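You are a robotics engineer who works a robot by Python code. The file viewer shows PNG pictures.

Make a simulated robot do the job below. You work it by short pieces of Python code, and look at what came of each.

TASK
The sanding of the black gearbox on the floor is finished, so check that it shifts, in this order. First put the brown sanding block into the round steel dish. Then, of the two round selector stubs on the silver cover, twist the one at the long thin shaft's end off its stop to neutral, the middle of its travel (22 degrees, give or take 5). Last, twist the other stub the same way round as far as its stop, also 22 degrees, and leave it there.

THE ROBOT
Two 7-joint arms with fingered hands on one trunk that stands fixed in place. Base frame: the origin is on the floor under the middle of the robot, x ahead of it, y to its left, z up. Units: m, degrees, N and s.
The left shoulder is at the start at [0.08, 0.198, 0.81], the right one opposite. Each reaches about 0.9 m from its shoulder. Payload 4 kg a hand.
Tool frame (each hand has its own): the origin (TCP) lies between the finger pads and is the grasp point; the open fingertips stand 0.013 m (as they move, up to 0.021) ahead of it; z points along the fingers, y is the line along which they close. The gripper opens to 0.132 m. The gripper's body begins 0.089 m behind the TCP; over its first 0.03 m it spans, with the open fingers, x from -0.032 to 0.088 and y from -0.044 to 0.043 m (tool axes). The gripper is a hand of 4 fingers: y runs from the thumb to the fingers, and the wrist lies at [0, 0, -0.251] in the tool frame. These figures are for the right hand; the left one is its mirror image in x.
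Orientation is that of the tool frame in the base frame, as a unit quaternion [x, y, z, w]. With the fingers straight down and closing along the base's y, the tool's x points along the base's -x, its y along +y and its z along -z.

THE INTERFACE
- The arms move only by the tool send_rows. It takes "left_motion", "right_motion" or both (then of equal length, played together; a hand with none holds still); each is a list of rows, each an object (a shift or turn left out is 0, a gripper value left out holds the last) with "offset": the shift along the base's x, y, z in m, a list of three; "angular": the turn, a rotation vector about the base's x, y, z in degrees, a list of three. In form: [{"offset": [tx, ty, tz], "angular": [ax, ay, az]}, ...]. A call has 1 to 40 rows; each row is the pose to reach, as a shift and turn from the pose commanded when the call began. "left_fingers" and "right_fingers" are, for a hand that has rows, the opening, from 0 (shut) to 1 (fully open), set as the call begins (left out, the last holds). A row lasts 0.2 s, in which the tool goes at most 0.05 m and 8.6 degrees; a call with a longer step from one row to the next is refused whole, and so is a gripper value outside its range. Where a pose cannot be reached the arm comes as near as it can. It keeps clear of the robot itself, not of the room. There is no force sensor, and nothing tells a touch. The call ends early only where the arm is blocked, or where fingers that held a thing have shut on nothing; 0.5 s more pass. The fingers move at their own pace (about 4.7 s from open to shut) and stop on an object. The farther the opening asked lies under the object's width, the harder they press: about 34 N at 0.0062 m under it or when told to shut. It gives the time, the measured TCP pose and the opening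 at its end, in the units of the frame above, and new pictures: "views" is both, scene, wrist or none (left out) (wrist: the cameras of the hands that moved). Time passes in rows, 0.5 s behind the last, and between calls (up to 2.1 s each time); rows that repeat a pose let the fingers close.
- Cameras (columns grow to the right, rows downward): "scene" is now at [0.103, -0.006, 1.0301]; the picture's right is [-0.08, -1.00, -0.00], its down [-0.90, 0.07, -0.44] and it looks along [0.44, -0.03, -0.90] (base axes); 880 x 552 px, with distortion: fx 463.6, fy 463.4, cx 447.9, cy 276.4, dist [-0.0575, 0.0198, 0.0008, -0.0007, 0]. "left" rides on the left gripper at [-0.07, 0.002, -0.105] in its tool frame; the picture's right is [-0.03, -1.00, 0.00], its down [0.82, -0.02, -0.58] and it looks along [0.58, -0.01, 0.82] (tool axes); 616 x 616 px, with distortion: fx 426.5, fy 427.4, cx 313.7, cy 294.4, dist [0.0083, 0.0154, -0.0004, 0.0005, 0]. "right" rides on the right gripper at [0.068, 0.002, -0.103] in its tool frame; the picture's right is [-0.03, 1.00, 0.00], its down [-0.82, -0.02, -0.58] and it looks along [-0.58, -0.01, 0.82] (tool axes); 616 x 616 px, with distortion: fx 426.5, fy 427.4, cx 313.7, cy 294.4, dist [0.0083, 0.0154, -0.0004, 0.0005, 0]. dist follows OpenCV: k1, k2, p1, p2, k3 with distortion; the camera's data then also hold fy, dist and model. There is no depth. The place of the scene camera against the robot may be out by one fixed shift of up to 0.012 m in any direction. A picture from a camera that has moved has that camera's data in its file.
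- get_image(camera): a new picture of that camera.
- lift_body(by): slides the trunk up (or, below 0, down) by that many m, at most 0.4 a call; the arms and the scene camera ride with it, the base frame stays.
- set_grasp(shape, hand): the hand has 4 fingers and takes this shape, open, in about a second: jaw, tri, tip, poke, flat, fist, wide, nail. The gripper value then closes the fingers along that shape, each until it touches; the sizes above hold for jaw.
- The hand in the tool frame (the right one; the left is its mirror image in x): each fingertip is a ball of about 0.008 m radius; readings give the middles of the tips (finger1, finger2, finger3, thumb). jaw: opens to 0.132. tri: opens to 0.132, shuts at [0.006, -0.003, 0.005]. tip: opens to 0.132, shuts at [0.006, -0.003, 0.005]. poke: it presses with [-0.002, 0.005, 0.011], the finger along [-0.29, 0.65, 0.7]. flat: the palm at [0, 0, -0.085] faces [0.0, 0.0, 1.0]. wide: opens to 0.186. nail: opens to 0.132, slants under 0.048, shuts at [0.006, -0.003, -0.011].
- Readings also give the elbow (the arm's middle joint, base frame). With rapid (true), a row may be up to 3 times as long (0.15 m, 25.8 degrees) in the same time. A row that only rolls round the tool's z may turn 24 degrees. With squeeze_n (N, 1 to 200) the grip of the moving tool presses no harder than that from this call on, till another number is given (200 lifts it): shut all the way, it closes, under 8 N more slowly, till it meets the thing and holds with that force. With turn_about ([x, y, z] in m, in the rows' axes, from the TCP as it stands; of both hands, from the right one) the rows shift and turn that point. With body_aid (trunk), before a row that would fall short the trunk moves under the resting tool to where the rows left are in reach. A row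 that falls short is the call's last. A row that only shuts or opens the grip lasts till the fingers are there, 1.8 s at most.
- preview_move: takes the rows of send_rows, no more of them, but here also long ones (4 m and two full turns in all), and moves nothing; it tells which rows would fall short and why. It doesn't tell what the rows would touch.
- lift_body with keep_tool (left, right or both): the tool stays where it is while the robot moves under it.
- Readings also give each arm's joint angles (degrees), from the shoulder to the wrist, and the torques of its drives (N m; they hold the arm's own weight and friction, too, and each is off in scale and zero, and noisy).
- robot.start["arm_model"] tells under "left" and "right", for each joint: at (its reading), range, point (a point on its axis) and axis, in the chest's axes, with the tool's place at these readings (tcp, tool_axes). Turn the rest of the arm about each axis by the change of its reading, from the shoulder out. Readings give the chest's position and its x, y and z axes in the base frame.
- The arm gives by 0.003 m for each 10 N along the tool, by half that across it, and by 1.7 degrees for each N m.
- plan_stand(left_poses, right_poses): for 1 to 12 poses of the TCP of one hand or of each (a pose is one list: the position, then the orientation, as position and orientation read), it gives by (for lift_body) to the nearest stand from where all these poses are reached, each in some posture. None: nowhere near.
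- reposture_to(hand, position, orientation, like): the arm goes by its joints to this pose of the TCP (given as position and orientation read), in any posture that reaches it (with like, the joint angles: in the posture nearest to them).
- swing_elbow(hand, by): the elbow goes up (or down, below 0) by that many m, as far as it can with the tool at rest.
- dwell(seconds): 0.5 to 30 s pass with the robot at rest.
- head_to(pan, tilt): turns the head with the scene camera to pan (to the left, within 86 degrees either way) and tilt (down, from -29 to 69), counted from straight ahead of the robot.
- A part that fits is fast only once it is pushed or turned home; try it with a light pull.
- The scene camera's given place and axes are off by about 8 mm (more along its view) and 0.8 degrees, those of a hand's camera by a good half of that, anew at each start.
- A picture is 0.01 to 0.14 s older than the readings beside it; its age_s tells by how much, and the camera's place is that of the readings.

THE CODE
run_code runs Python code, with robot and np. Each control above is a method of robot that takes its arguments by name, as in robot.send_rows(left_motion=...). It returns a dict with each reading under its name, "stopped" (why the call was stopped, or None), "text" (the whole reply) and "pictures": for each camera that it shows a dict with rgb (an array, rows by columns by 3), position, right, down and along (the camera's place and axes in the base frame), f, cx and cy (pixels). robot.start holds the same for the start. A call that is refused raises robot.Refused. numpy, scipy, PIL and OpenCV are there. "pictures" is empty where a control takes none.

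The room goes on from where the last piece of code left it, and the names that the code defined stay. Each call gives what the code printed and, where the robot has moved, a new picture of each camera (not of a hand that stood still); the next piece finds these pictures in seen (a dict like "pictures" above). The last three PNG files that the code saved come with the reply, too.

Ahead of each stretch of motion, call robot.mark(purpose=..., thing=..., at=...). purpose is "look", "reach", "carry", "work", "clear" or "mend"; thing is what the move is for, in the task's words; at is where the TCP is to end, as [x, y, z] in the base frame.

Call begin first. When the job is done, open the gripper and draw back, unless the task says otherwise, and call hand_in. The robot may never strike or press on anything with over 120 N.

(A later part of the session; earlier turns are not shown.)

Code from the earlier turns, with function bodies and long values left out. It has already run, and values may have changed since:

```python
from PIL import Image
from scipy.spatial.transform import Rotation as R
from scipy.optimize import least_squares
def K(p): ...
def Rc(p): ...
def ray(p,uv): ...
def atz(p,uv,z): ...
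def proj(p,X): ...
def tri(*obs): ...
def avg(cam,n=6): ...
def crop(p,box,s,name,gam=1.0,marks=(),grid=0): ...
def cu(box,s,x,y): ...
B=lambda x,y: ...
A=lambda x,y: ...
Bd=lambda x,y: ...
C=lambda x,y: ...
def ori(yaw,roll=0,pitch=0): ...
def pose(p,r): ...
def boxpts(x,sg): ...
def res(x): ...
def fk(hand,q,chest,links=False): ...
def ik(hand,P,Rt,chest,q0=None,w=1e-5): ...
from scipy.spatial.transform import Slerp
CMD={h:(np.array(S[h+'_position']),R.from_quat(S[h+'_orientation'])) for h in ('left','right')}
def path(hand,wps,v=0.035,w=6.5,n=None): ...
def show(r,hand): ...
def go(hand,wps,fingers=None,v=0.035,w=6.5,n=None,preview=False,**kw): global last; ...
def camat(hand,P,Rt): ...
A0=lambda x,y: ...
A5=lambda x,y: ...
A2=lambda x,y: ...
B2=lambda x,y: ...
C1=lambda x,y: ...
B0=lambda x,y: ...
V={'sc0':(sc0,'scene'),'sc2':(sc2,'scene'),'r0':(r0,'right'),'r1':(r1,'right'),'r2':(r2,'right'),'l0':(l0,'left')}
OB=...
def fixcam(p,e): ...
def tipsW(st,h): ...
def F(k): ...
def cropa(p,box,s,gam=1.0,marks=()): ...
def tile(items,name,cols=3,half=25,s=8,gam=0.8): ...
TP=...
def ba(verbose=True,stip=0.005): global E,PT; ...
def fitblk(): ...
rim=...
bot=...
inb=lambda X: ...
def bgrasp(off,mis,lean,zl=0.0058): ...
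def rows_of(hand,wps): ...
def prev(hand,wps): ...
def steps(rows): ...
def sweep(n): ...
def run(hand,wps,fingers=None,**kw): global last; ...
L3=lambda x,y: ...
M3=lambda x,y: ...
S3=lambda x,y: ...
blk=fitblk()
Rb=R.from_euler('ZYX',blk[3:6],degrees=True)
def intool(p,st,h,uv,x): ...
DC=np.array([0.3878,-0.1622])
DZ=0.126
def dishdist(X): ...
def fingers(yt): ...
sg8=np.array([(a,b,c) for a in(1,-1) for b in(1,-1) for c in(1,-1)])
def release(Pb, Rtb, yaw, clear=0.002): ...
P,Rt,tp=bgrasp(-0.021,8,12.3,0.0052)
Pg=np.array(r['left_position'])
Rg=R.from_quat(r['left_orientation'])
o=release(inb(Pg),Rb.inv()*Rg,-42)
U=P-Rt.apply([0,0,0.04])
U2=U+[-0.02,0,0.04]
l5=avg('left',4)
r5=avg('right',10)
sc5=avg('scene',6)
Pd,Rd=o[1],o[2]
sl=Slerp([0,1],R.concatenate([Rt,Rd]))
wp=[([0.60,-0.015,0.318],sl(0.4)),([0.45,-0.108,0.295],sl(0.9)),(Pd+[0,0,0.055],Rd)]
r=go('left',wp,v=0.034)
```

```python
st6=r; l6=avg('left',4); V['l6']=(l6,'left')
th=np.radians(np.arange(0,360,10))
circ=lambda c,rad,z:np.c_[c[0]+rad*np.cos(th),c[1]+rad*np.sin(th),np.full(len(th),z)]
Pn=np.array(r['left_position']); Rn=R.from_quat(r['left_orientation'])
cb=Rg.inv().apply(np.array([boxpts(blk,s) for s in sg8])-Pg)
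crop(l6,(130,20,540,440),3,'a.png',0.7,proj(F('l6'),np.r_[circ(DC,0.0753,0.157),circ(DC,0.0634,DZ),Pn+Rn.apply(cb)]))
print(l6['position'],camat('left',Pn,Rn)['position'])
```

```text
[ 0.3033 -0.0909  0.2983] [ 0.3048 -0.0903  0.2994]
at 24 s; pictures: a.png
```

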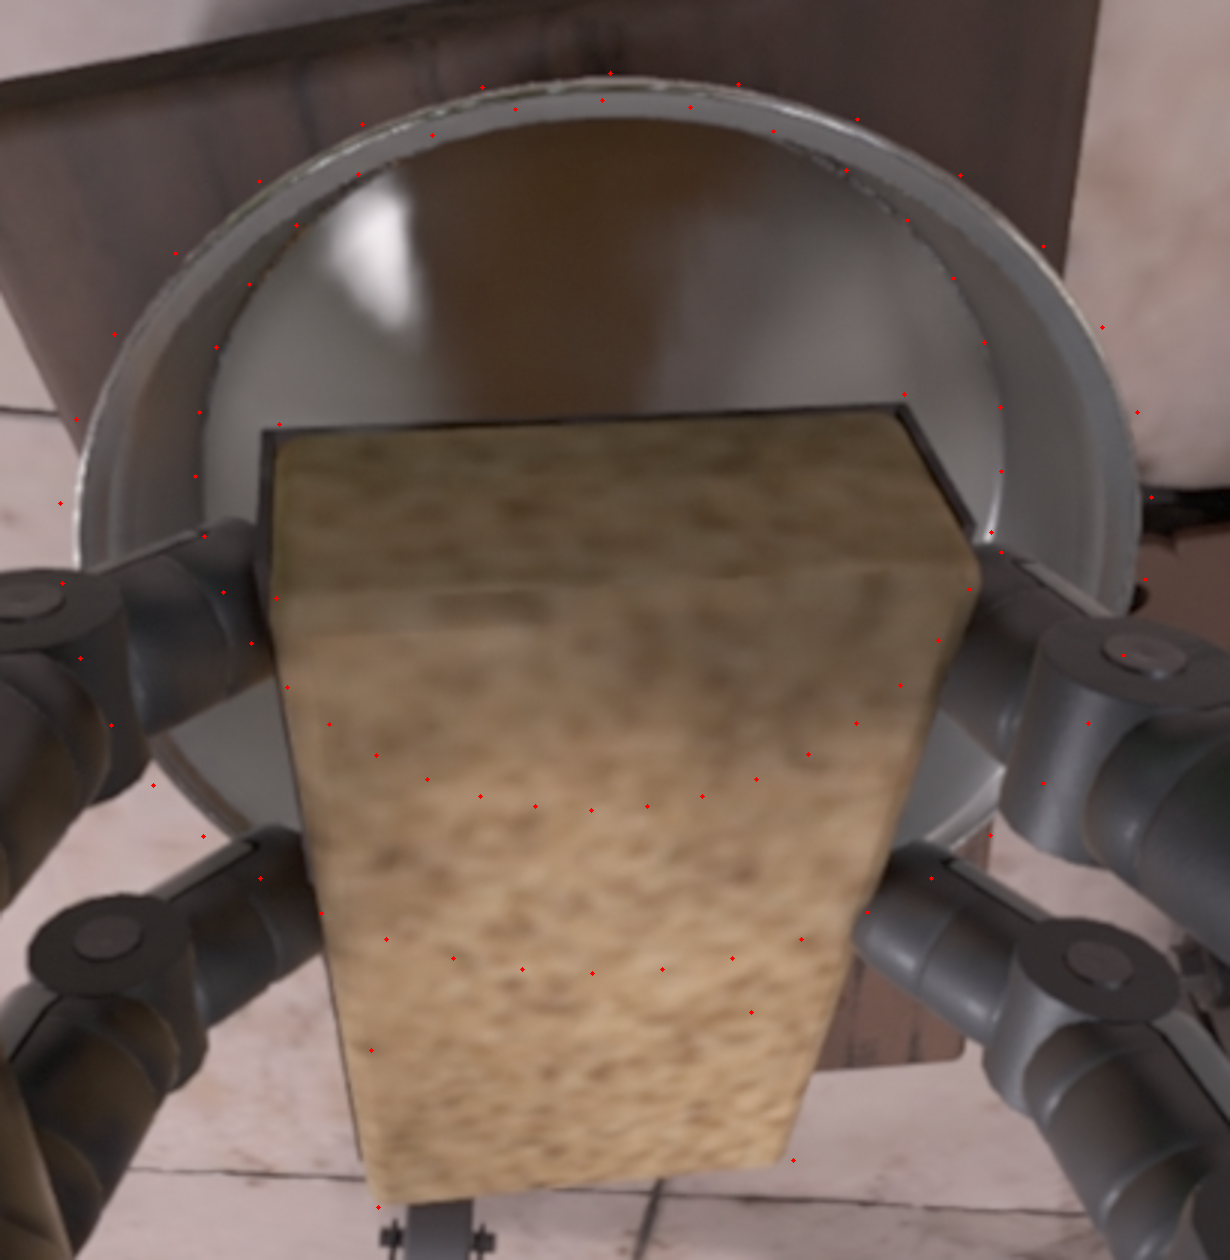

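```python
L6=lambda x,y:cu((130,20),3,x,y)
rim6=rim+[('l6',L6(*a)) for a in [(73,520),(110,360),(200,245),(380,125),(610,76),(850,120),(1050,265),(1125,410),(1142,520),(210,825),(950,860)]]
bot6=bot+[('l6',L6(*a)) for a in [(203,470),(240,310),(380,172),(610,117),(800,150),(950,280),(1003,450)]]
fits={}
for nm,oo in (('rim',rim6),('bot',bot6)):
    s=least_squares(lambda x:[np.linalg.norm(atz(F(k),uv,x[2])[:2]-x[:2])-x[3] for k,uv in oo],[0.39,-0.16,0.14,0.07]); print(nm,s.x,s.fun.round(4)); fits[nm]=s.x
for uv,x in [(L6(28,598),-0.028),(L6(1147,655),-0.028),((45,297),-0.030),(L6(108,936),0.008),(L6(1100,962),0.008)]: print(intool(F('l6'),st6,'left',uv,x))
DC=(fits['rim'][:2]+fits['bot'][:2])/2; DZ=0.125
def dishdist(X):
    rr=np.linalg.norm(X[:,:2]-DC,axis=1); z=X[:,2]
    a=np.array([0.063,DZ]); b=np.array([0.0728,0.1555]); u=(b-a)/np.linalg.norm(b-a); q=np.c_[rr,z]-a
    t=q@u; dn=-(q[:,0]*u[1]-q[:,1]*u[0])
    return np.where(t>np.linalg.norm(b-a),np.linalg.norm(np.c_[rr,z]-b,axis=1),dn),z-DZ
def fingers(yt):
    yt=yt-0.001; o=[]
    for sx in(1,-1):
        for sy in(1,-1):
            a=np.array([sx*.018,sy*yt,.005,.008]);b=np.array([sx*.018,sy*(yt+.013),-.014,.010]);c=np.array([sx*.018,sy*(yt+.013),-.05,.013])
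            o+=[a,(a+b)/2,b,(2*b+c)/3,c]
    return np.array(o)
o=release(inb(Pg),Rb.inv()*Rg,-42,0.0015); print(o[0],o[1],o[3],(o[2]*Rd.inv()).as_rotvec(degrees=True))
```

```text
rim [ 0.3882 -0.1623  0.1553  0.0751] [-0.0004  0.0001 -0.0005 -0.0004 -0.0005 -0.0008 -0.0003  0.0005  0.0006
  0.0009  0.0004  0.0009  0.0006  0.0008  0.0018  0.0013 -0.     -0.0009
 -0.0004 -0.0008 -0.0005 -0.0002 -0.0002 -0.0005 -0.0008 -0.0005 -0.001
  0.0005]
bot [ 0.3886 -0.1624  0.1266  0.0632] [-0.0002  0.0013  0.0006 -0.0005  0.0006  0.0003  0.0006 -0.     -0.0003
 -0.0008  0.0003 -0.0008 -0.0007  0.0002 -0.     -0.0008  0.0002 -0.
 -0.0001]
[-0.028   0.0493 -0.0135]
[-0.028  -0.0409 -0.019 ]
[-0.03    0.0532 -0.0491]
[ 0.008   0.0491 -0.0138]
[ 0.008  -0.0485 -0.0147]
[ 1.7 -0.9 20.   2.9 -7.9] [ 0.3738 -0.1484  0.1549] [0.     0.0085 0.0055 0.014 ] [1.0168 1.2104 0.002 ]
at 24 s; pictures: none, as the robot has not moved
```

```python
Pd,Rd=o[1]+[0.0008,0,0.0003],o[2]
robot.mark(purpose='carry',thing='brown sanding block',at=Pd.tolist())
r=go('left',[(Pd,Rd)],v=0.011); print(np.array(r['left_position'])-o[1])
```

```text
left t 25.5 stopped None pos [ 0.3741 -0.1469  0.1556] ypr [137.99   9.66  -0.14] err [-0.0005  0.0015  0.0004] [-0.27 -0.17 -0.13] grip 0.0571
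  q [-50.5, -17.3, 71.3, 51.4, 38.1, -117.8, -42.1] tau [-0.75, 9.9, 12.33, 6.27, -0.23, 0.18, -0.05] chest [0.001, -0.0008, 0.5885] tips [[-0.0173, 0.0377, 0.0046], [0.0177, 0.036, 0.0049], [0.0177, -0.0368, 0.0046], [-0.0183, -0.0356, 0.0053]]
[0.0003 0.0015 0.0007]
at 26 s; pictures: scene, left
```

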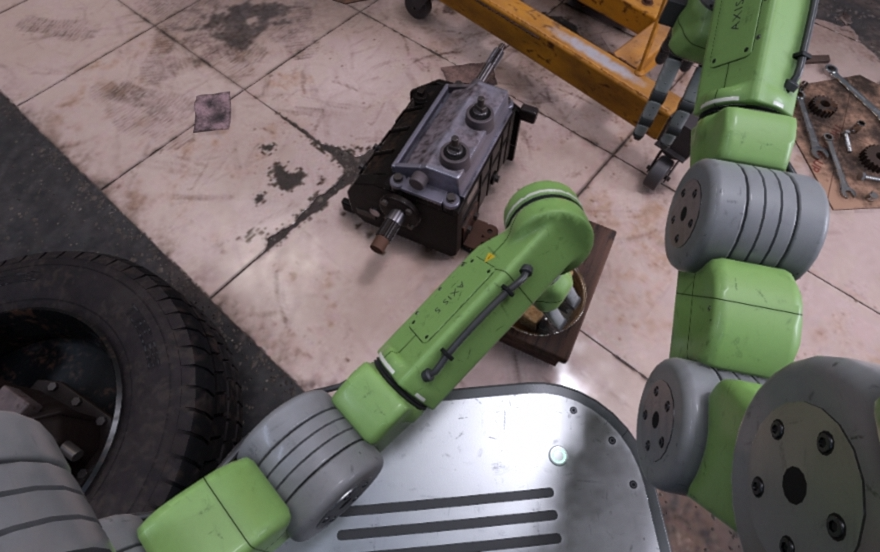

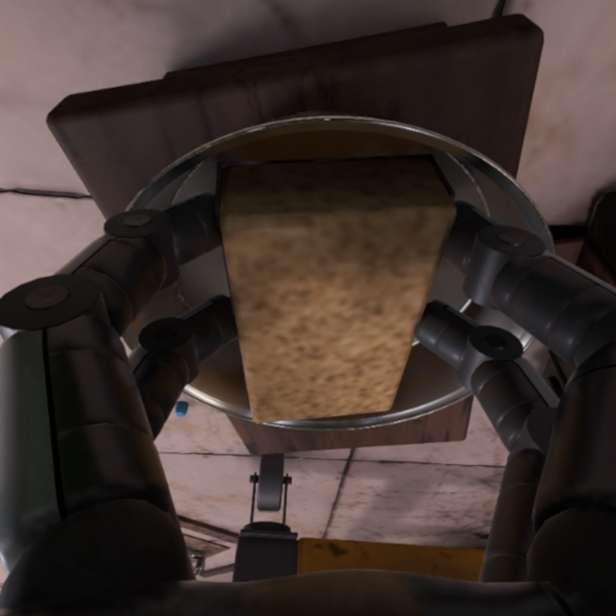

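```python
PK=np.array([0.45,0.13,0.36]); RK=R.from_euler('z',-3,degrees=True)*Rd
print(proj(camat('left',PK,RK),[PT['s1top'],PT['s2top']]))
robot.mark(purpose='clear',thing='brown sanding block',at=PK.tolist())
r=run('left',[(Pd,Rd)],fingers=0.068/0.132,views='wrist')
Image.fromarray(r['pictures']['left']['rgb']).save('a.png')
if r['left_grip_width']>0.063:
    wp=[(Pd+[0,0,0.05],Rd),([0.385,-0.11,0.27],Rd),(PK,RK)]
    go('left',wp,preview=True)
    r=go('left',wp,v=0.034)
```

```text
[[305.4864 452.8921]
 [281.2849 403.6532]]
left t 26.7 stopped None pos [ 0.374  -0.1482  0.1554] ypr [137.97   9.32  -0.38] err [-0.0006  0.0002  0.0002] [ 0.14 -0.08 -0.11] grip 0.0669
  q [-50.7, -16.8, 71.2, 50.9, 37.9, -118.2, -41.8] tau [-0.86, 9.43, 12.72, 6.31, 0.1, 0.14, -0.02] chest [0.0011, -0.0008, 0.5884] tips [[-0.0185, 0.0406, 0.0054], [0.0179, 0.0408, 0.0047], [0.0174, -0.0418, 0.0054], [-0.0173, -0.0418, 0.005]]
left hand would fall short: row 9, 10, 11, 12, 13, 14, 15 (row 9: joint 3, 6 at its end (1 is at the shoulder); short by 0.016 m and 0.0 degrees; the last pose is in reach with the trunk moved by 0.1 m; with body_aid the robot looks for a place from which the rows are in reach)
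left fingertips at the last pose, as now bent (base frame): [[0.408, 0.113, 0.352], [0.433, 0.088, 0.358], [0.492, 0.147, 0.358], [0.467, 0.172, 0.352]]
left t 29.0 stopped None pos [ 0.4053 -0.0344  0.3191] ypr [137.5    9.72  -0.33] err [-0.0447 -0.1644 -0.0409] [-0.18 -0.33  2.42] grip 0.0674
  q [-34.9, -26.8, 93.7, 61.0, 75.7, -164.2, -22.5] tau [-0.69, 8.55, 12.88, 5.11, -0.07, -0.06, 0.04] chest [0.0023, -0.0015, 0.5925] tips [[-0.0179, 0.0414, 0.0056], [0.0179, 0.0408, 0.0047], [0.0174, -0.0418, 0.0054], [-0.0173, -0.0418, 0.005]]
at 29 s; pictures: scene, left, a.png
```

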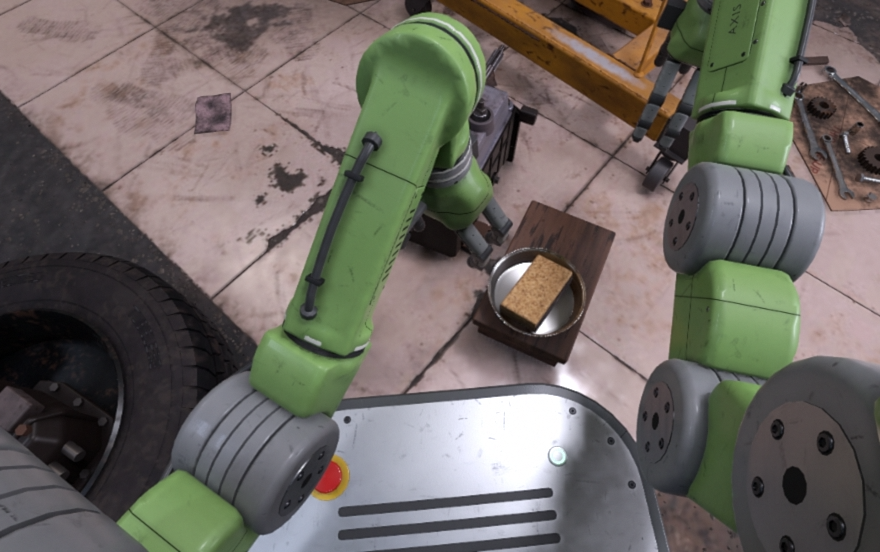

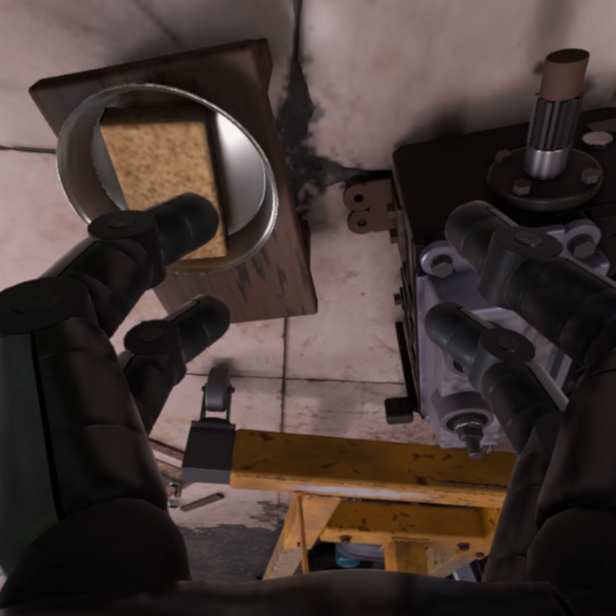

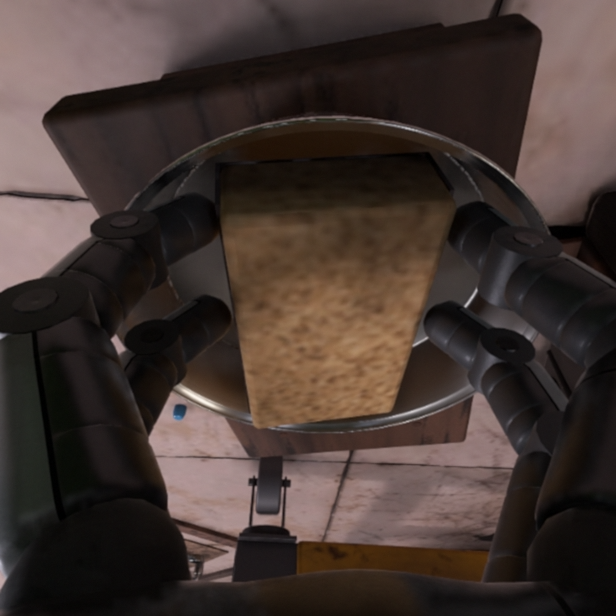

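```python
print(r['text'][:600])
st7=r; l7=avg('left',6); sc7=avg('scene',6); V['l7']=(l7,'left'); V['sc7']=(sc7,'scene')
crop(l7,(40,65,300,290),4,'a.png',0.6,proj(F('l7'),np.r_[circ(DC,0.0751,0.1553)]))
crop(sc7,(478,238,598,348),9,'b.png',0.6,proj(F('sc7'),np.r_[circ(DC,0.0751,0.1553)]))
```

```text
t: 29.0
left_position: [0.4053, -0.0344, 0.3191]
left_orientation: [0.929, -0.361, 0.08, 0.028]
left_grip_width: 0.0674
left_shape: jaw
left_fingertips: [[-0.0179, 0.0414, 0.0056], [0.0179, 0.0408, 0.0047], [0.0174, -0.0418, 0.0054], [-0.0173, -0.0418, 0.005]]
left_joint angles: [-34.9, -26.8, 93.7, 61.0, 75.7, -164.2, -22.5]
left_joint torques: [-0.69, 8.55, 12.88, 5.11, -0.07, -0.06, 0.04]
left_elbow: [0.1548, 0.1452, 0.4118]
left hand out of reach, approached as far as the arm can: row 9 (row 9: joint 3, 6 at its end (1 is at the shoulder); short by 0.017 m and 0.0 degrees)
right_position:
at 29 s; pictures: a.png, b.png
```

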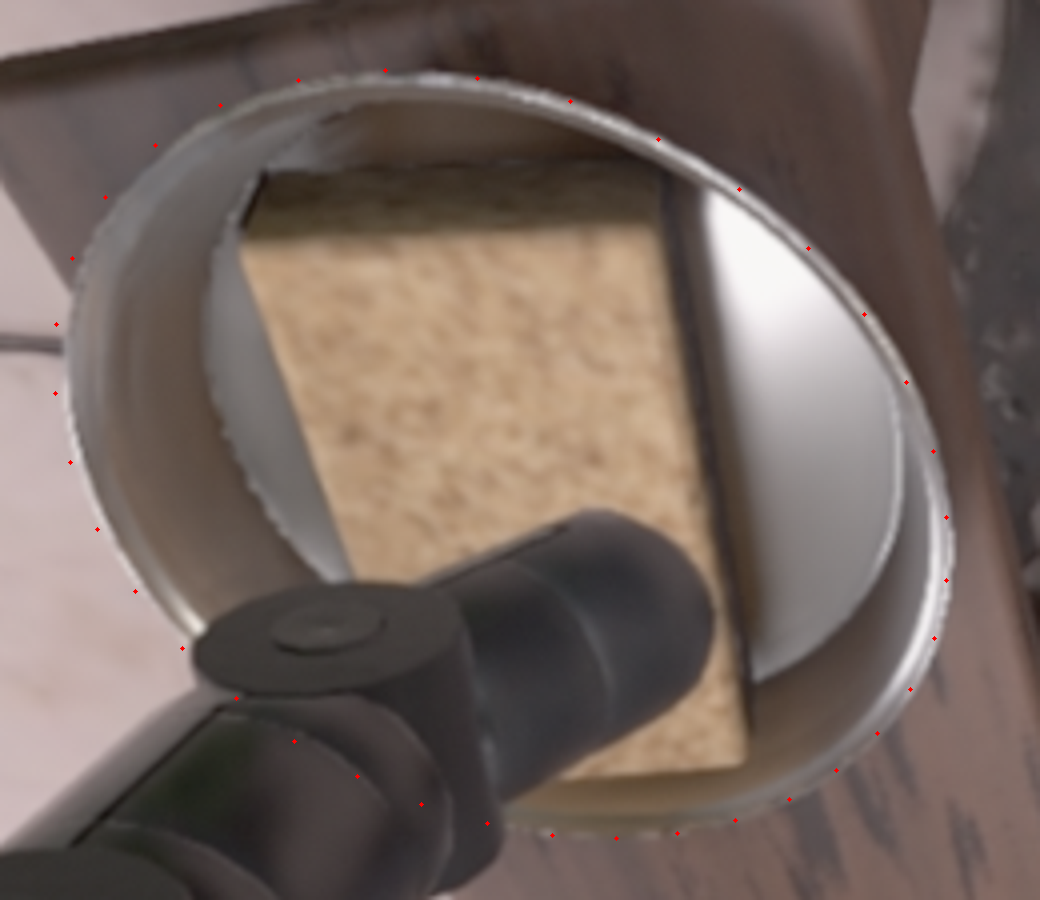

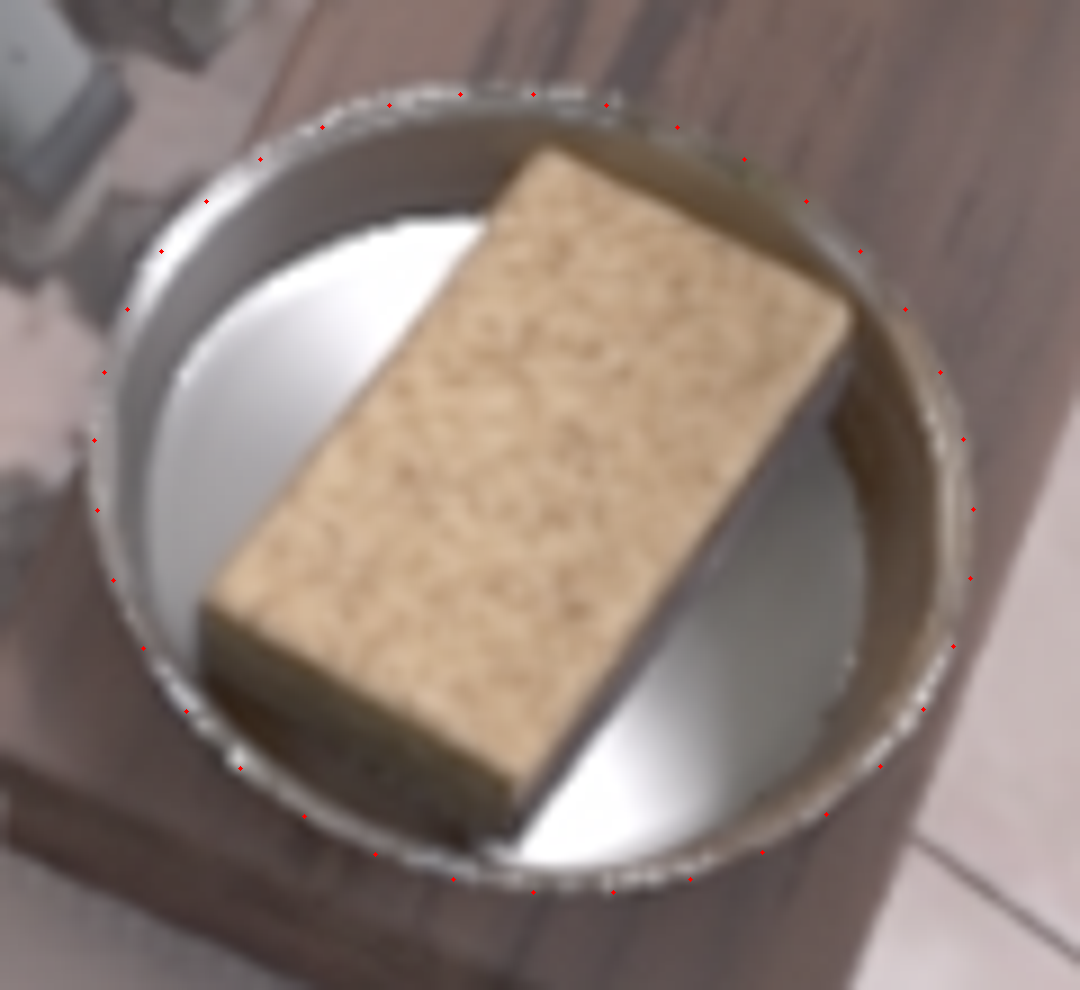

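```python
L7=lambda x,y:cu((40,65),4,x,y); S7=lambda x,y:cu((478,238),9,x,y)
oo=[('sc7',(1,1,1),S7(548,143)),('sc7',(1,-1,1),S7(852,305)),('sc7',(-1,-1,1),S7(520,790)),('sc7',(-1,1,1),S7(205,598)),('sc7',(-1,-1,-1),S7(515,850)),
('l7',(-1,-1,1),L7(238,240)),('l7',(-1,1,1),L7(660,225)),('l7',(1,1,1),L7(746,765)),('l7',(-1,-1,-1),L7(263,170))]
fb=least_squares(lambda x:np.concatenate([proj(F(k),boxpts(np.r_[x,blk[6:]],s))[0]-uv for k,s,uv in oo]),[0.39,-0.16,0.14,-42,0,0],x_scale=[.01]*3+[5]*3); print(fb.x,fb.fun.round(1))
print([round(float(boxpts(np.r_[fb.x,blk[6:]],s)[2]),4) for s in sg8[1::2]])
V['l5']=(l5,'left'); V['r5']=(r5,'right'); V['sc5']=(sc5,'scene')
crop(l5,(140,0,300,140),7,'a.png',0.6)
crop(r5,(305,390,495,500),7,'b.png',0.6)
```

```text
[  0.389   -0.1633   0.1467 -42.435   -0.3559 -10.2908] [-0.2  0.9  0.2  0.2 -0.8 -0.7 -0.6  0.4 -0.5  0.4 -0.1  0.5 -0.7 -0.5
 -0.4  0.3  0.7  0.4]
[0.1286, 0.1396, 0.128, 0.1389]
at 29 s; pictures: a.png, b.png
```

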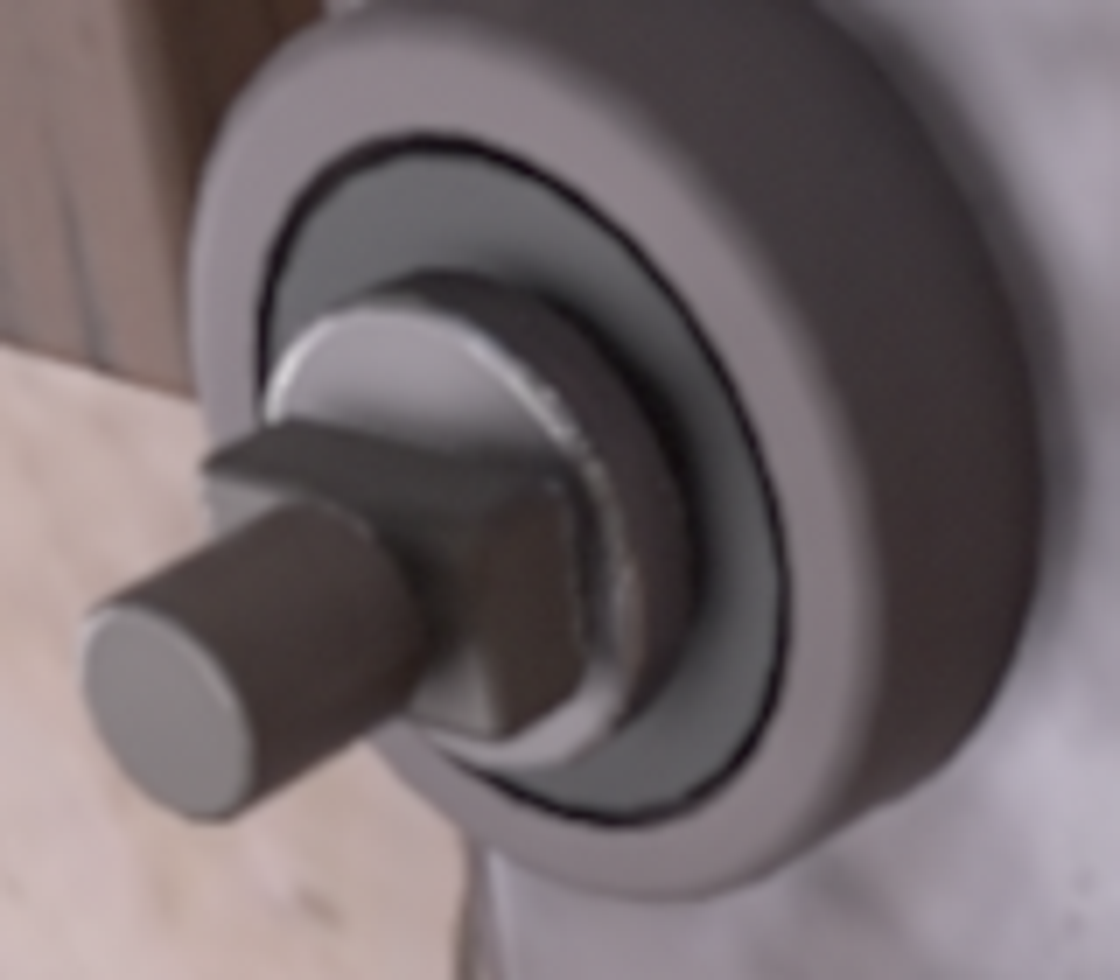

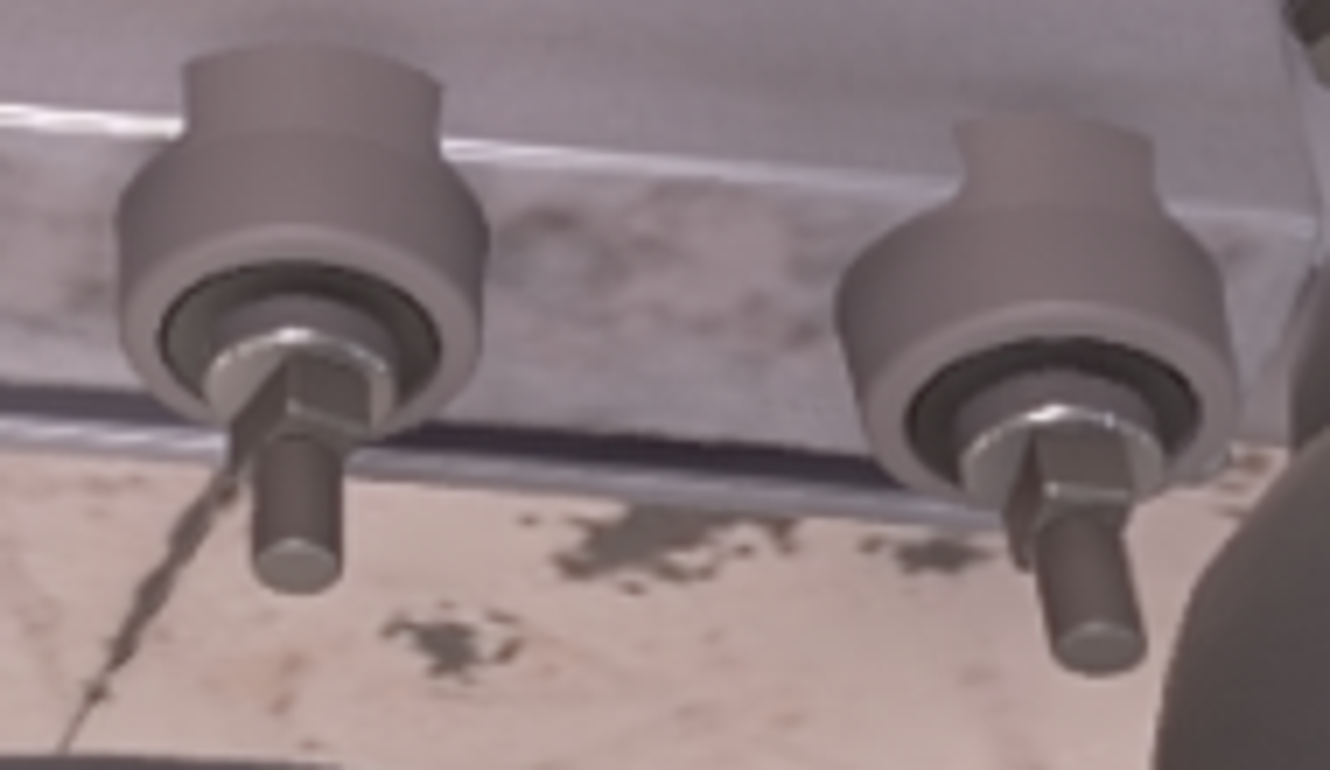

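```python
L5=lambda x,y:cu((140,0),7,x,y); R5=lambda x,y:cu((305,390),7,x,y)
OB['s2top']['l5']=L5(168,714); OB['s1top']['r5']=R5(297,565); OB['s2top']['r5']=R5(1100,648)
OB['t2a']={'l5':L5(200,467),'l3':M3(393,188),'r5':R5(1133,495)}      # top, near-right
OB['t2b']={'l5':L5(478,535),'l3':M3(643,248)}                       # top, near-left
OB['t2c']={'l5':L5(494,742),'l3':M3(693,466),'r5':R5(1018,572)}      # top, far-left
OB['t2ab']={'l5':L5(287,417),'l3':M3(483,146),'r5':R5(1122,430)}
OB['t2bb']={'l5':L5(566,474),'l3':M3(735,196)}
OB['t2cb']={'l5':L5(590,682),'l3':M3(790,416)}
ba(False,0.0005)
for k in ('s1top','s2top','t2a','t2b','t2c','t2ab','t2bb','t2cb'): print(k,PT[k],R.from_euler('z',30.5,degrees=True).apply(PT[k]-PT['s2top']))
c2=PT['s2top']
for nm,oo in {'collar top':[('l5',L5(*a)) for a in[(268,410),(330,312),(420,305),(540,385),(620,530),(632,670),(520,772)]]+[('l3',M3(*a)) for a in [(478,120),(560,25),(700,100),(810,280),(830,450)]],
 'seal':[('l5',L5(*a)) for a in[(262,330),(320,175),(440,140),(610,215),(750,430),(780,650),(630,820)]]+[('l3',M3(*a)) for a in [(880,90),(975,340),(870,555)]],
 'stud':[('l5',L5(*a)) for a in[(83,660),(140,603),(240,700),(250,780),(200,824),(115,760)]]}.items():
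    s=least_squares(lambda x:[np.linalg.norm(atz(F(k),uv,x[0])[:2]-c2[:2])-x[1] for k,uv in oo],[0.23 if nm!='stud' else .258,0.01]); print(nm,s.x,np.abs(s.fun).max())
def ang(k,a,b,z):
    d=atz(F(k),b,z)-atz(F(k),a,z); return np.degrees(np.arctan2(d[1],d[0])).round(1),np.linalg.norm(d).round(4)
print('s1 short',ang('r5',R5(372,432),R5(290,405),0.243),'long',ang('r5',R5(290,405),R5(230,480),0.243))
print('s2 short',ang('r5',R5(1133,495),R5(1046,487),0.243),'long',ang('r5',R5(1046,487),R5(1018,572),0.243))
```

```text
{'scene': array([-0.0084,  0.0046,  0.0115,  0.0081,  0.0081,  0.0081]), 'right': array([ 0.001 ,  0.0058, -0.0161,  0.0053,  0.0005,  0.0034]), 'left': array([-0.0046, -0.0018, -0.0077, -0.0067, -0.0034, -0.0021])} tip off [0.0006 0.0002] rms 0.7771799983942582 [-0.9 -0.5 -0.3 -0.9  1.1 -0.8  1.7  0.6 -2.7 -0.8 -1.  -1.9  0.1 -2.5
 -0.5 -1.8 -0.6 -1.1 -0.2 -0.5  0.6  0.5 -0.   0.8  1.  -0.6  0.5  0.2
 -1.  -0.1  0.7 -0.3 -0.7 -0.2 -0.9 -1.  -1.2 -0.  -0.2  1.9 -0.1  0.5
  3.1 -0.4 -0.1  0.9]
s1top [ 0.6875 -0.1057  0.2581] [ 0.0962 -0.002  -0.0004]
s2top [ 0.6057 -0.0551  0.2585] [0. 0. 0.]
t2a [ 0.5968 -0.0602  0.2433] [-0.005  -0.0089 -0.0152]
t2b [ 0.6054 -0.0447  0.2429] [-0.0055  0.0088 -0.0156]
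t2c [ 0.6146 -0.0501  0.2439] [ 0.0052  0.0089 -0.0146]
t2ab [ 0.5964 -0.061   0.2354] [-0.005  -0.0098 -0.023 ]
t2bb [ 0.6051 -0.0429  0.2368] [-0.0067  0.0102 -0.0216]
t2cb [ 0.6147 -0.0498  0.2357] [ 0.0051  0.0091 -0.0228]
collar top [0.2346 0.0123] 0.0004110472361706051
seal [0.2283 0.0177] 0.00023793171827738227
stud [0.2588 0.0054] 0.00039579545042983926
s1 short (np.float64(-52.5), np.float64(0.0113)) long (np.float64(39.7), np.float64(0.0184))
s2 short (np.float64(-30.8), np.float64(0.0105)) long (np.float64(62.0), np.float64(0.019))
at 29 s; pictures: none, as the robot has not moved
```

```python
robot.mark(purpose='reach',thing='selector stub at the long thin shaft end',at=[0.6875,-0.1057,0.247])
r=robot.set_grasp(shape='tip',hand='right'); print(r['text']); st8=r
```

```text
t: 29.9
left_position: [0.4051, -0.0345, 0.3188]
left_orientation: [0.929, -0.361, 0.079, 0.028]
left_grip_width: 0.0674
left_shape: jaw
left_fingertips: [[-0.0179, 0.0414, 0.0056], [0.0179, 0.0408, 0.0047], [0.0174, -0.0418, 0.0054], [-0.0173, -0.0418, 0.005]]
left_joint angles: [-35.0, -26.7, 93.7, 60.8, 75.6, -164.2, -22.4]
left_joint torques: [-0.35, 7.58, 12.41, 5.13, -0.05, 0.03, 0.01]
left_elbow: [0.1548, 0.1452, 0.4118]
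right_position: [0.5854, -0.3462, 0.3416]
right_orientation: [-0.522, 0.852, -0.022, 0.036]
right_grip_width: 0.1319
right_shape: tip
right_fingertips: [[0.0186, 0.0742, 0.006], [-0.0182, 0.0737, 0.0047], [-0.0182, -0.0737, 0.0055], [0.018, -0.0734, 0.0053]]
right_joint angles: [17.0, 19.0, 71.7, 29.2, 116.2, 154.2, -54.7]
right_joint torques: [1.18, 19.3, 9.33, 4.29, 0.02, 0.0, -0.06]
right_elbow: [0.2926, -0.2631, 0.4726]
trunk travel left (down, up): [0.001, 0.841]
chest position: [0.0023, -0.0015, 0.5925]
chest axes: [[1.0, 0.0, -0.0022], [0.0, 1.0, 0.0009], [0.0022, -0.0009, 1.0]]
head pan, tilt: [-4.5, 63.9]
at 30 s; pictures: scene
```

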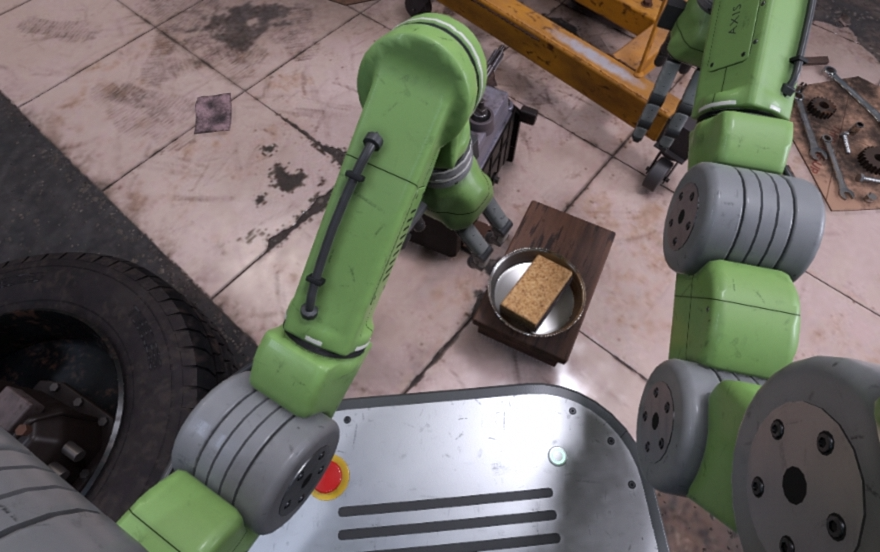

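```python
for h in ('left','right'): CMD[h]=(np.array(r[h+'_position']),R.from_quat(r[h+'_orientation']))
chN=np.array(r['chest position'])
s1=PT['s1top'].copy(); s2=PT['s2top'].copy()
def pinch(s,yaw,z,c=(0.018,0,0.005)):
    Q=ori(yaw); return np.array([s[0],s[1],z])-Q.apply(c),Q
H1=pinch(s1,127.5,0.283); print(H1[0],ik('right',*H1,chN,r['right_joint angles']))
for s,y in ((s1,127.5),(s1,152),(s2,149.5),(s2,180)): print(ik('right',*pinch(s,y,0.2415),chN,[-8,50,20,30,130,130,-90]))
PK=np.array([0.47,0.20,0.30]); RK=R.from_euler('y',-4,degrees=True)*CMD['left'][1]
print(ik('left',PK,RK,chN,r['left_joint angles']),proj(camat('left',PK,RK),[s1,s2]))
n=16
lw=[([0.445,0.07,0.305],Slerp([0,1],R.concatenate([CMD['left'][1],RK]))(0.6)),(PK,RK)]
rw=[((CMD['right'][0]+H1[0])/2+[0.01,0,0.012],Slerp([0,1],R.concatenate([CMD['right'][1],H1[1]]))(0.55)),H1]
lm=path('left',lw,n=12); lm+=lm[-1:]*(n-12); rm=path('right',rw,n=n)
print(steps(lm),steps(rm))
print(robot.preview_move(left_motion=lm,right_motion=rm)['text'])
```

```text
[ 0.6766 -0.0914  0.288 ] (array([-10.2268,  50.081 ,  34.1761,  18.92  , 133.2105, 129.7282,
       -74.1024]), np.float64(5.942262987096222e-06))
(array([-10.2292,  50.6258,  18.7065,  34.1943, 132.8237, 130.3223,
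       -74.487 ]), np.float64(6.727968113731079e-07))
(array([ -9.7629,  47.1703,  24.4781,  32.0198, 132.6648, 130.564 ,
       -99.6114]), np.float64(7.329395623744977e-07))
(array([ -16.7187,   22.3427,   48.9082,   40.4945,  121.4808,  146.005 ,
       -101.3404]), np.float64(2.8694722823473376e-06))
(array([ -15.8435,   19.2298,   56.5509,   33.9861,  124.7302,  141.818 ,
       -129.4666]), np.float64(3.435060520588108e-06))
(array([   5.2391,  -28.2379,   84.6738,   72.2708,   81.5387, -162.9973,
        -60.0569]), np.float64(2.4658902374478924e-06)) [[221.8049 508.2745]
 [184.2766 475.0211]]
(np.float64(0.026441559951623606), array([0.3, 0.4, 0.5, 0.5, 0.5, 0.4, 0.4, 0.3, 0.3, 0.2, 0.1, 0.1, 0. ,
       0. , 0. , 0. ]), array([0.3, 0.4, 0.5, 0.5, 0.5, 0.4, 0.4, 0.3, 0.3, 0.2, 0.1, 0.1, 0. ,
       0. , 0. , 0. ])) (np.float64(0.02273823603075291), array([2.2, 2.8, 3.5, 4. , 4.5, 4.9, 5.2, 5.3, 5.3, 5.2, 4.9, 4.5, 4. ,
       3.5, 2.8, 2.2]), array([2.2, 2.8, 3.5, 4. , 4.5, 4.9, 5.2, 5.3, 5.3, 5.2, 4.9, 4.5, 4. ,
       3.5, 2.8, 2.2]))
every row is in reach
left fingertips at the last pose, as now bent (base frame): [[0.429, 0.18, 0.289], [0.455, 0.157, 0.297], [0.511, 0.218, 0.301], [0.485, 0.242, 0.293]]
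right fingertips at the last pose, as now bent (base frame): [[0.629, -0.15, 0.283], [0.607, -0.121, 0.283], [0.724, -0.031, 0.284], [0.746, -0.059, 0.284]]
at 30 s; pictures: scene
```

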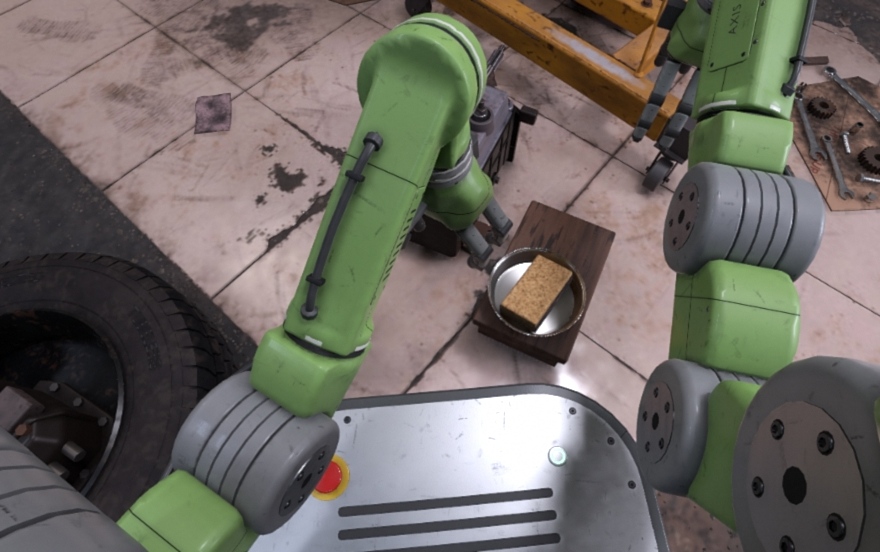

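```python
robot.mark(purpose='reach',thing='selector stub at the long thin shaft end',at=pinch(s1,127.5,0.2415)[0].tolist())
r=robot.send_rows(left_motion=lm,right_motion=rm,right_fingers=0.036/0.132)
CMD['left']=(PK,RK); CMD['right']=H1; show(r,'left'); show(r,'right'); st9=r
r9=avg('right',6); V['r9']=(r9,'right')
def tang(s,a,zt=0.2435):
    Q=R.from_euler('z',a,degrees=True); return np.array([[s[0],s[1],z]+Q.apply([i*0.0054,j*0.0095,0]) for z in (zt,) for i in(1,-1) for j in(1,-1)])
m=proj(F('r9'),np.r_[[s1],tang(s1,-52.5),tipsW(r,'right')]); print(m)
crop(r9,(190,50,440,350),4,'a.png',0.6,m)
```

```text
left t 34.1 stopped None pos [0.4681 0.2011 0.2984] ypr [137.08  12.54  -2.96] err [-0.0019  0.0011 -0.0016] [-0.06  0.07  0.09] grip 0.0674
  q [5.2, -28.9, 86.6, 71.0, 81.1, -162.3, -60.7] tau [-0.5, 7.33, 12.21, 5.55, 0.04, 0.12, 0.02] chest [0.0008, -0.0, 0.5891] tips [[-0.0179, 0.0414, 0.0056], [0.0179, 0.0408, 0.0047], [0.0174, -0.0418, 0.0054], [-0.0173, -0.0418, 0.005]]
right t 34.1 stopped None pos [ 0.6769 -0.0902  0.289 ] ypr [127.28  -0.05  -0.36] err [0.0003 0.0012 0.001 ] [ 0.26 -0.25 -0.22] grip 0.036
  q [-10.2, 49.9, 36.3, 17.0, 133.6, 129.1, -73.5] tau [1.46, 25.14, 9.34, 4.33, 0.01, 0.06, -0.08] chest [0.0008, -0.0, 0.5891] tips [[0.0177, 0.0259, 0.0045], [-0.0178, 0.0262, 0.0057], [-0.0183, -0.0259, 0.0055], [0.0184, -0.0259, 0.0053]]
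[[309.154  180.755 ]
 [284.1433 154.0623]
 [334.0185 152.5115]
 [286.0754 181.6814]
 [334.1057 180.2516]
 [388.7815 212.0011]
 [381.848  302.5982]
 [237.6217 307.5684]
 [222.3278 213.3614]]
at 34 s; pictures: scene, right, left, a.png
```

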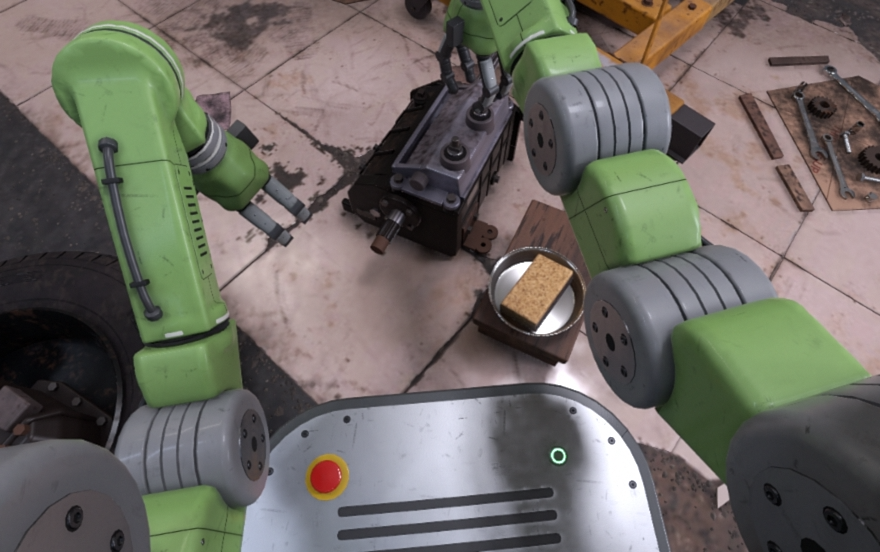

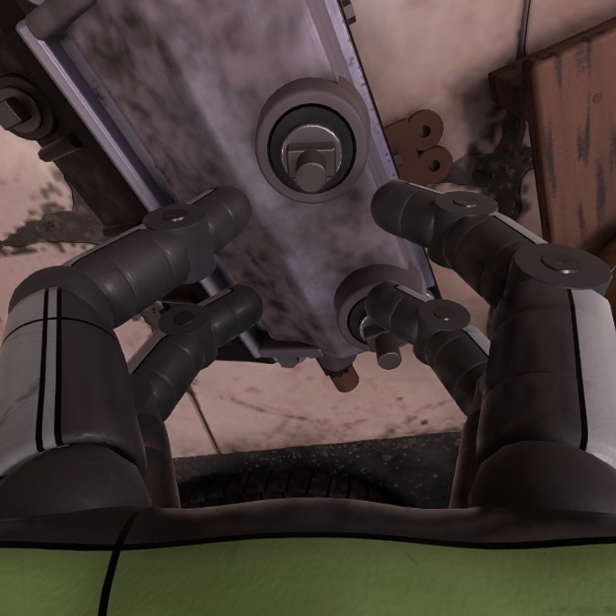

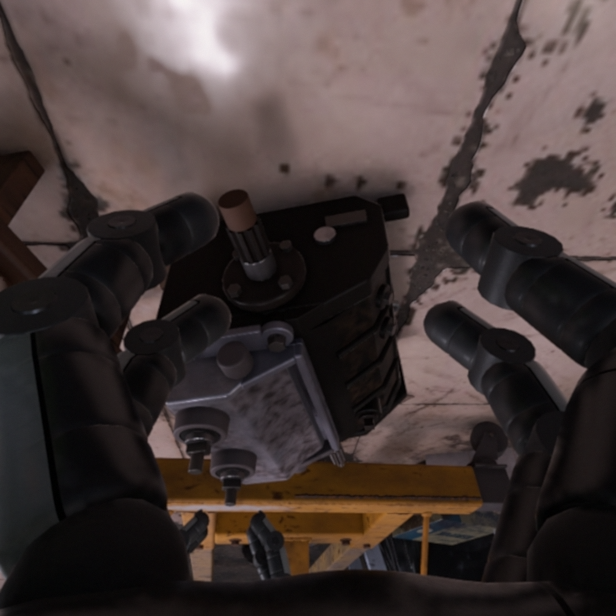

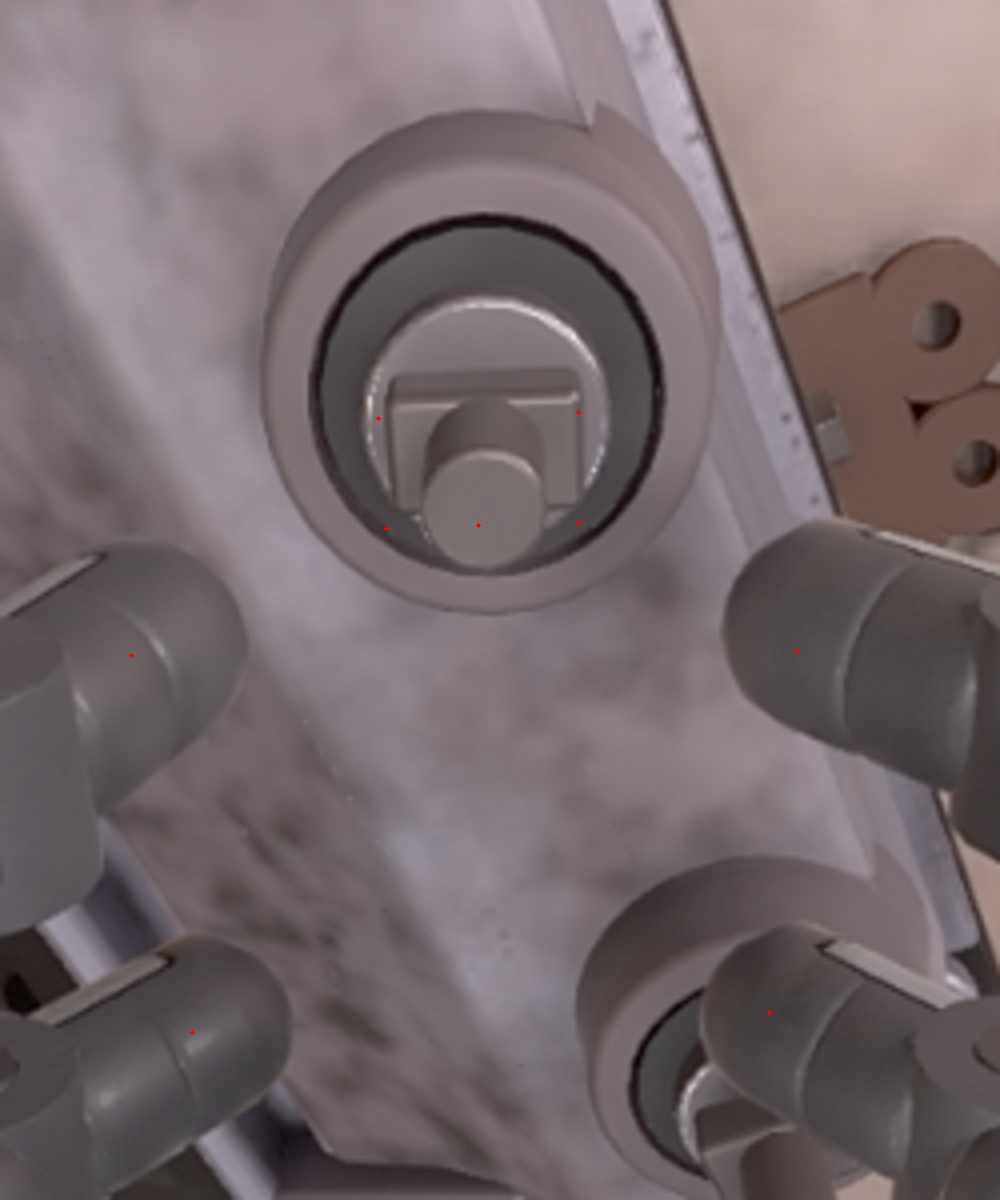

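```python
R9=lambda x,y:cu((190,50),4,x,y)
OB['s1top']['r9']=R9(484,509); OB['s2top']['r9']=(389.3,361); OB['h1']['r9']=R9(936,325); OB['h2']['r9']=R9(975,463)
for j,uv in enumerate([R9(822,628),R9(782,1008),R9(208,1018),R9(150,638)]): TP.append(('r9',st9,'right',j,uv,1.0))
ba(False,0.0005)
s1=PT['s1top'].copy(); s2=PT['s2top'].copy(); print(s1,s2,PT['t2a'])
for n in ('s1top','s2top'): print({k:(proj(F(k),PT[n])[0]-uv).round(1) for k,uv in OB[n].items()})
print('long edge',ang('r9',R9(572,391),R9(398,398),0.2435),ang('r9',R9(573,367),R9(398,374),0.2346))
m=proj(F('r9'),np.r_[[s1,s2],tang(s1,-52.5),tipsW(st9,'right')])
crop(r9,(190,90,440,390),4,'a.png',0.6,m)
```

```text
{'scene': array([-0.0078,  0.0048,  0.0114,  0.0084,  0.0074,  0.0072]), 'right': array([-0.0008,  0.0069, -0.0156,  0.0063,  0.0031,  0.0008]), 'left': array([-0.0047, -0.0016, -0.0071, -0.0059, -0.0018, -0.0032])} tip off [0.0002 0.0001] rms 0.8358359451875073 [ 0.4 -1.4  0.7 -1.5  2.3 -1.8  3.3 -0.7 -2.7 -1.  -1.  -2.  -0.2 -2.4
 -0.7 -1.8 -1.2 -1.1 -0.8 -0.5  1.   0.6  0.3  0.9  1.2 -0.7  0.6  0.7
 -0.9  0.4  1.2 -0.2 -0.2 -0.2 -1.2 -0.9 -1.5  0.1  0.1  1.6  0.1  0.5
  2.6 -0.2 -0.5  0.8 -0.9  2.1  1.  -1.6 -1.   0.5 -0.9  0.5]
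[ 0.6883 -0.1054  0.2581] [ 0.6061 -0.055   0.2586] [ 0.5973 -0.0602  0.2434]
{'sc0': array([0.1, 0.1]), 'sc2': array([-0.1,  0.4]), 'r2': array([-0.2,  0.1]), 'r1': array([-0.3,  0.2]), 'r5': array([-0.1, -0.2]), 'r9': array([0.3, 0.4])}
{'sc0': array([ 0.2, -0.2]), 'sc2': array([0.2, 0.5]), 'r2': array([0.1, 0.2]), 'r1': array([-0.4,  0.3]), 'l3': array([-0.3,  0. ]), 'l5': array([ 0.3, -0.5]), 'r5': array([-0.1,  0.1]), 'r9': array([-0.1, -0.6])}
long edge (np.float64(38.2), np.float64(0.0165)) (np.float64(38.2), np.float64(0.0173))
at 34 s; pictures: a.png
```

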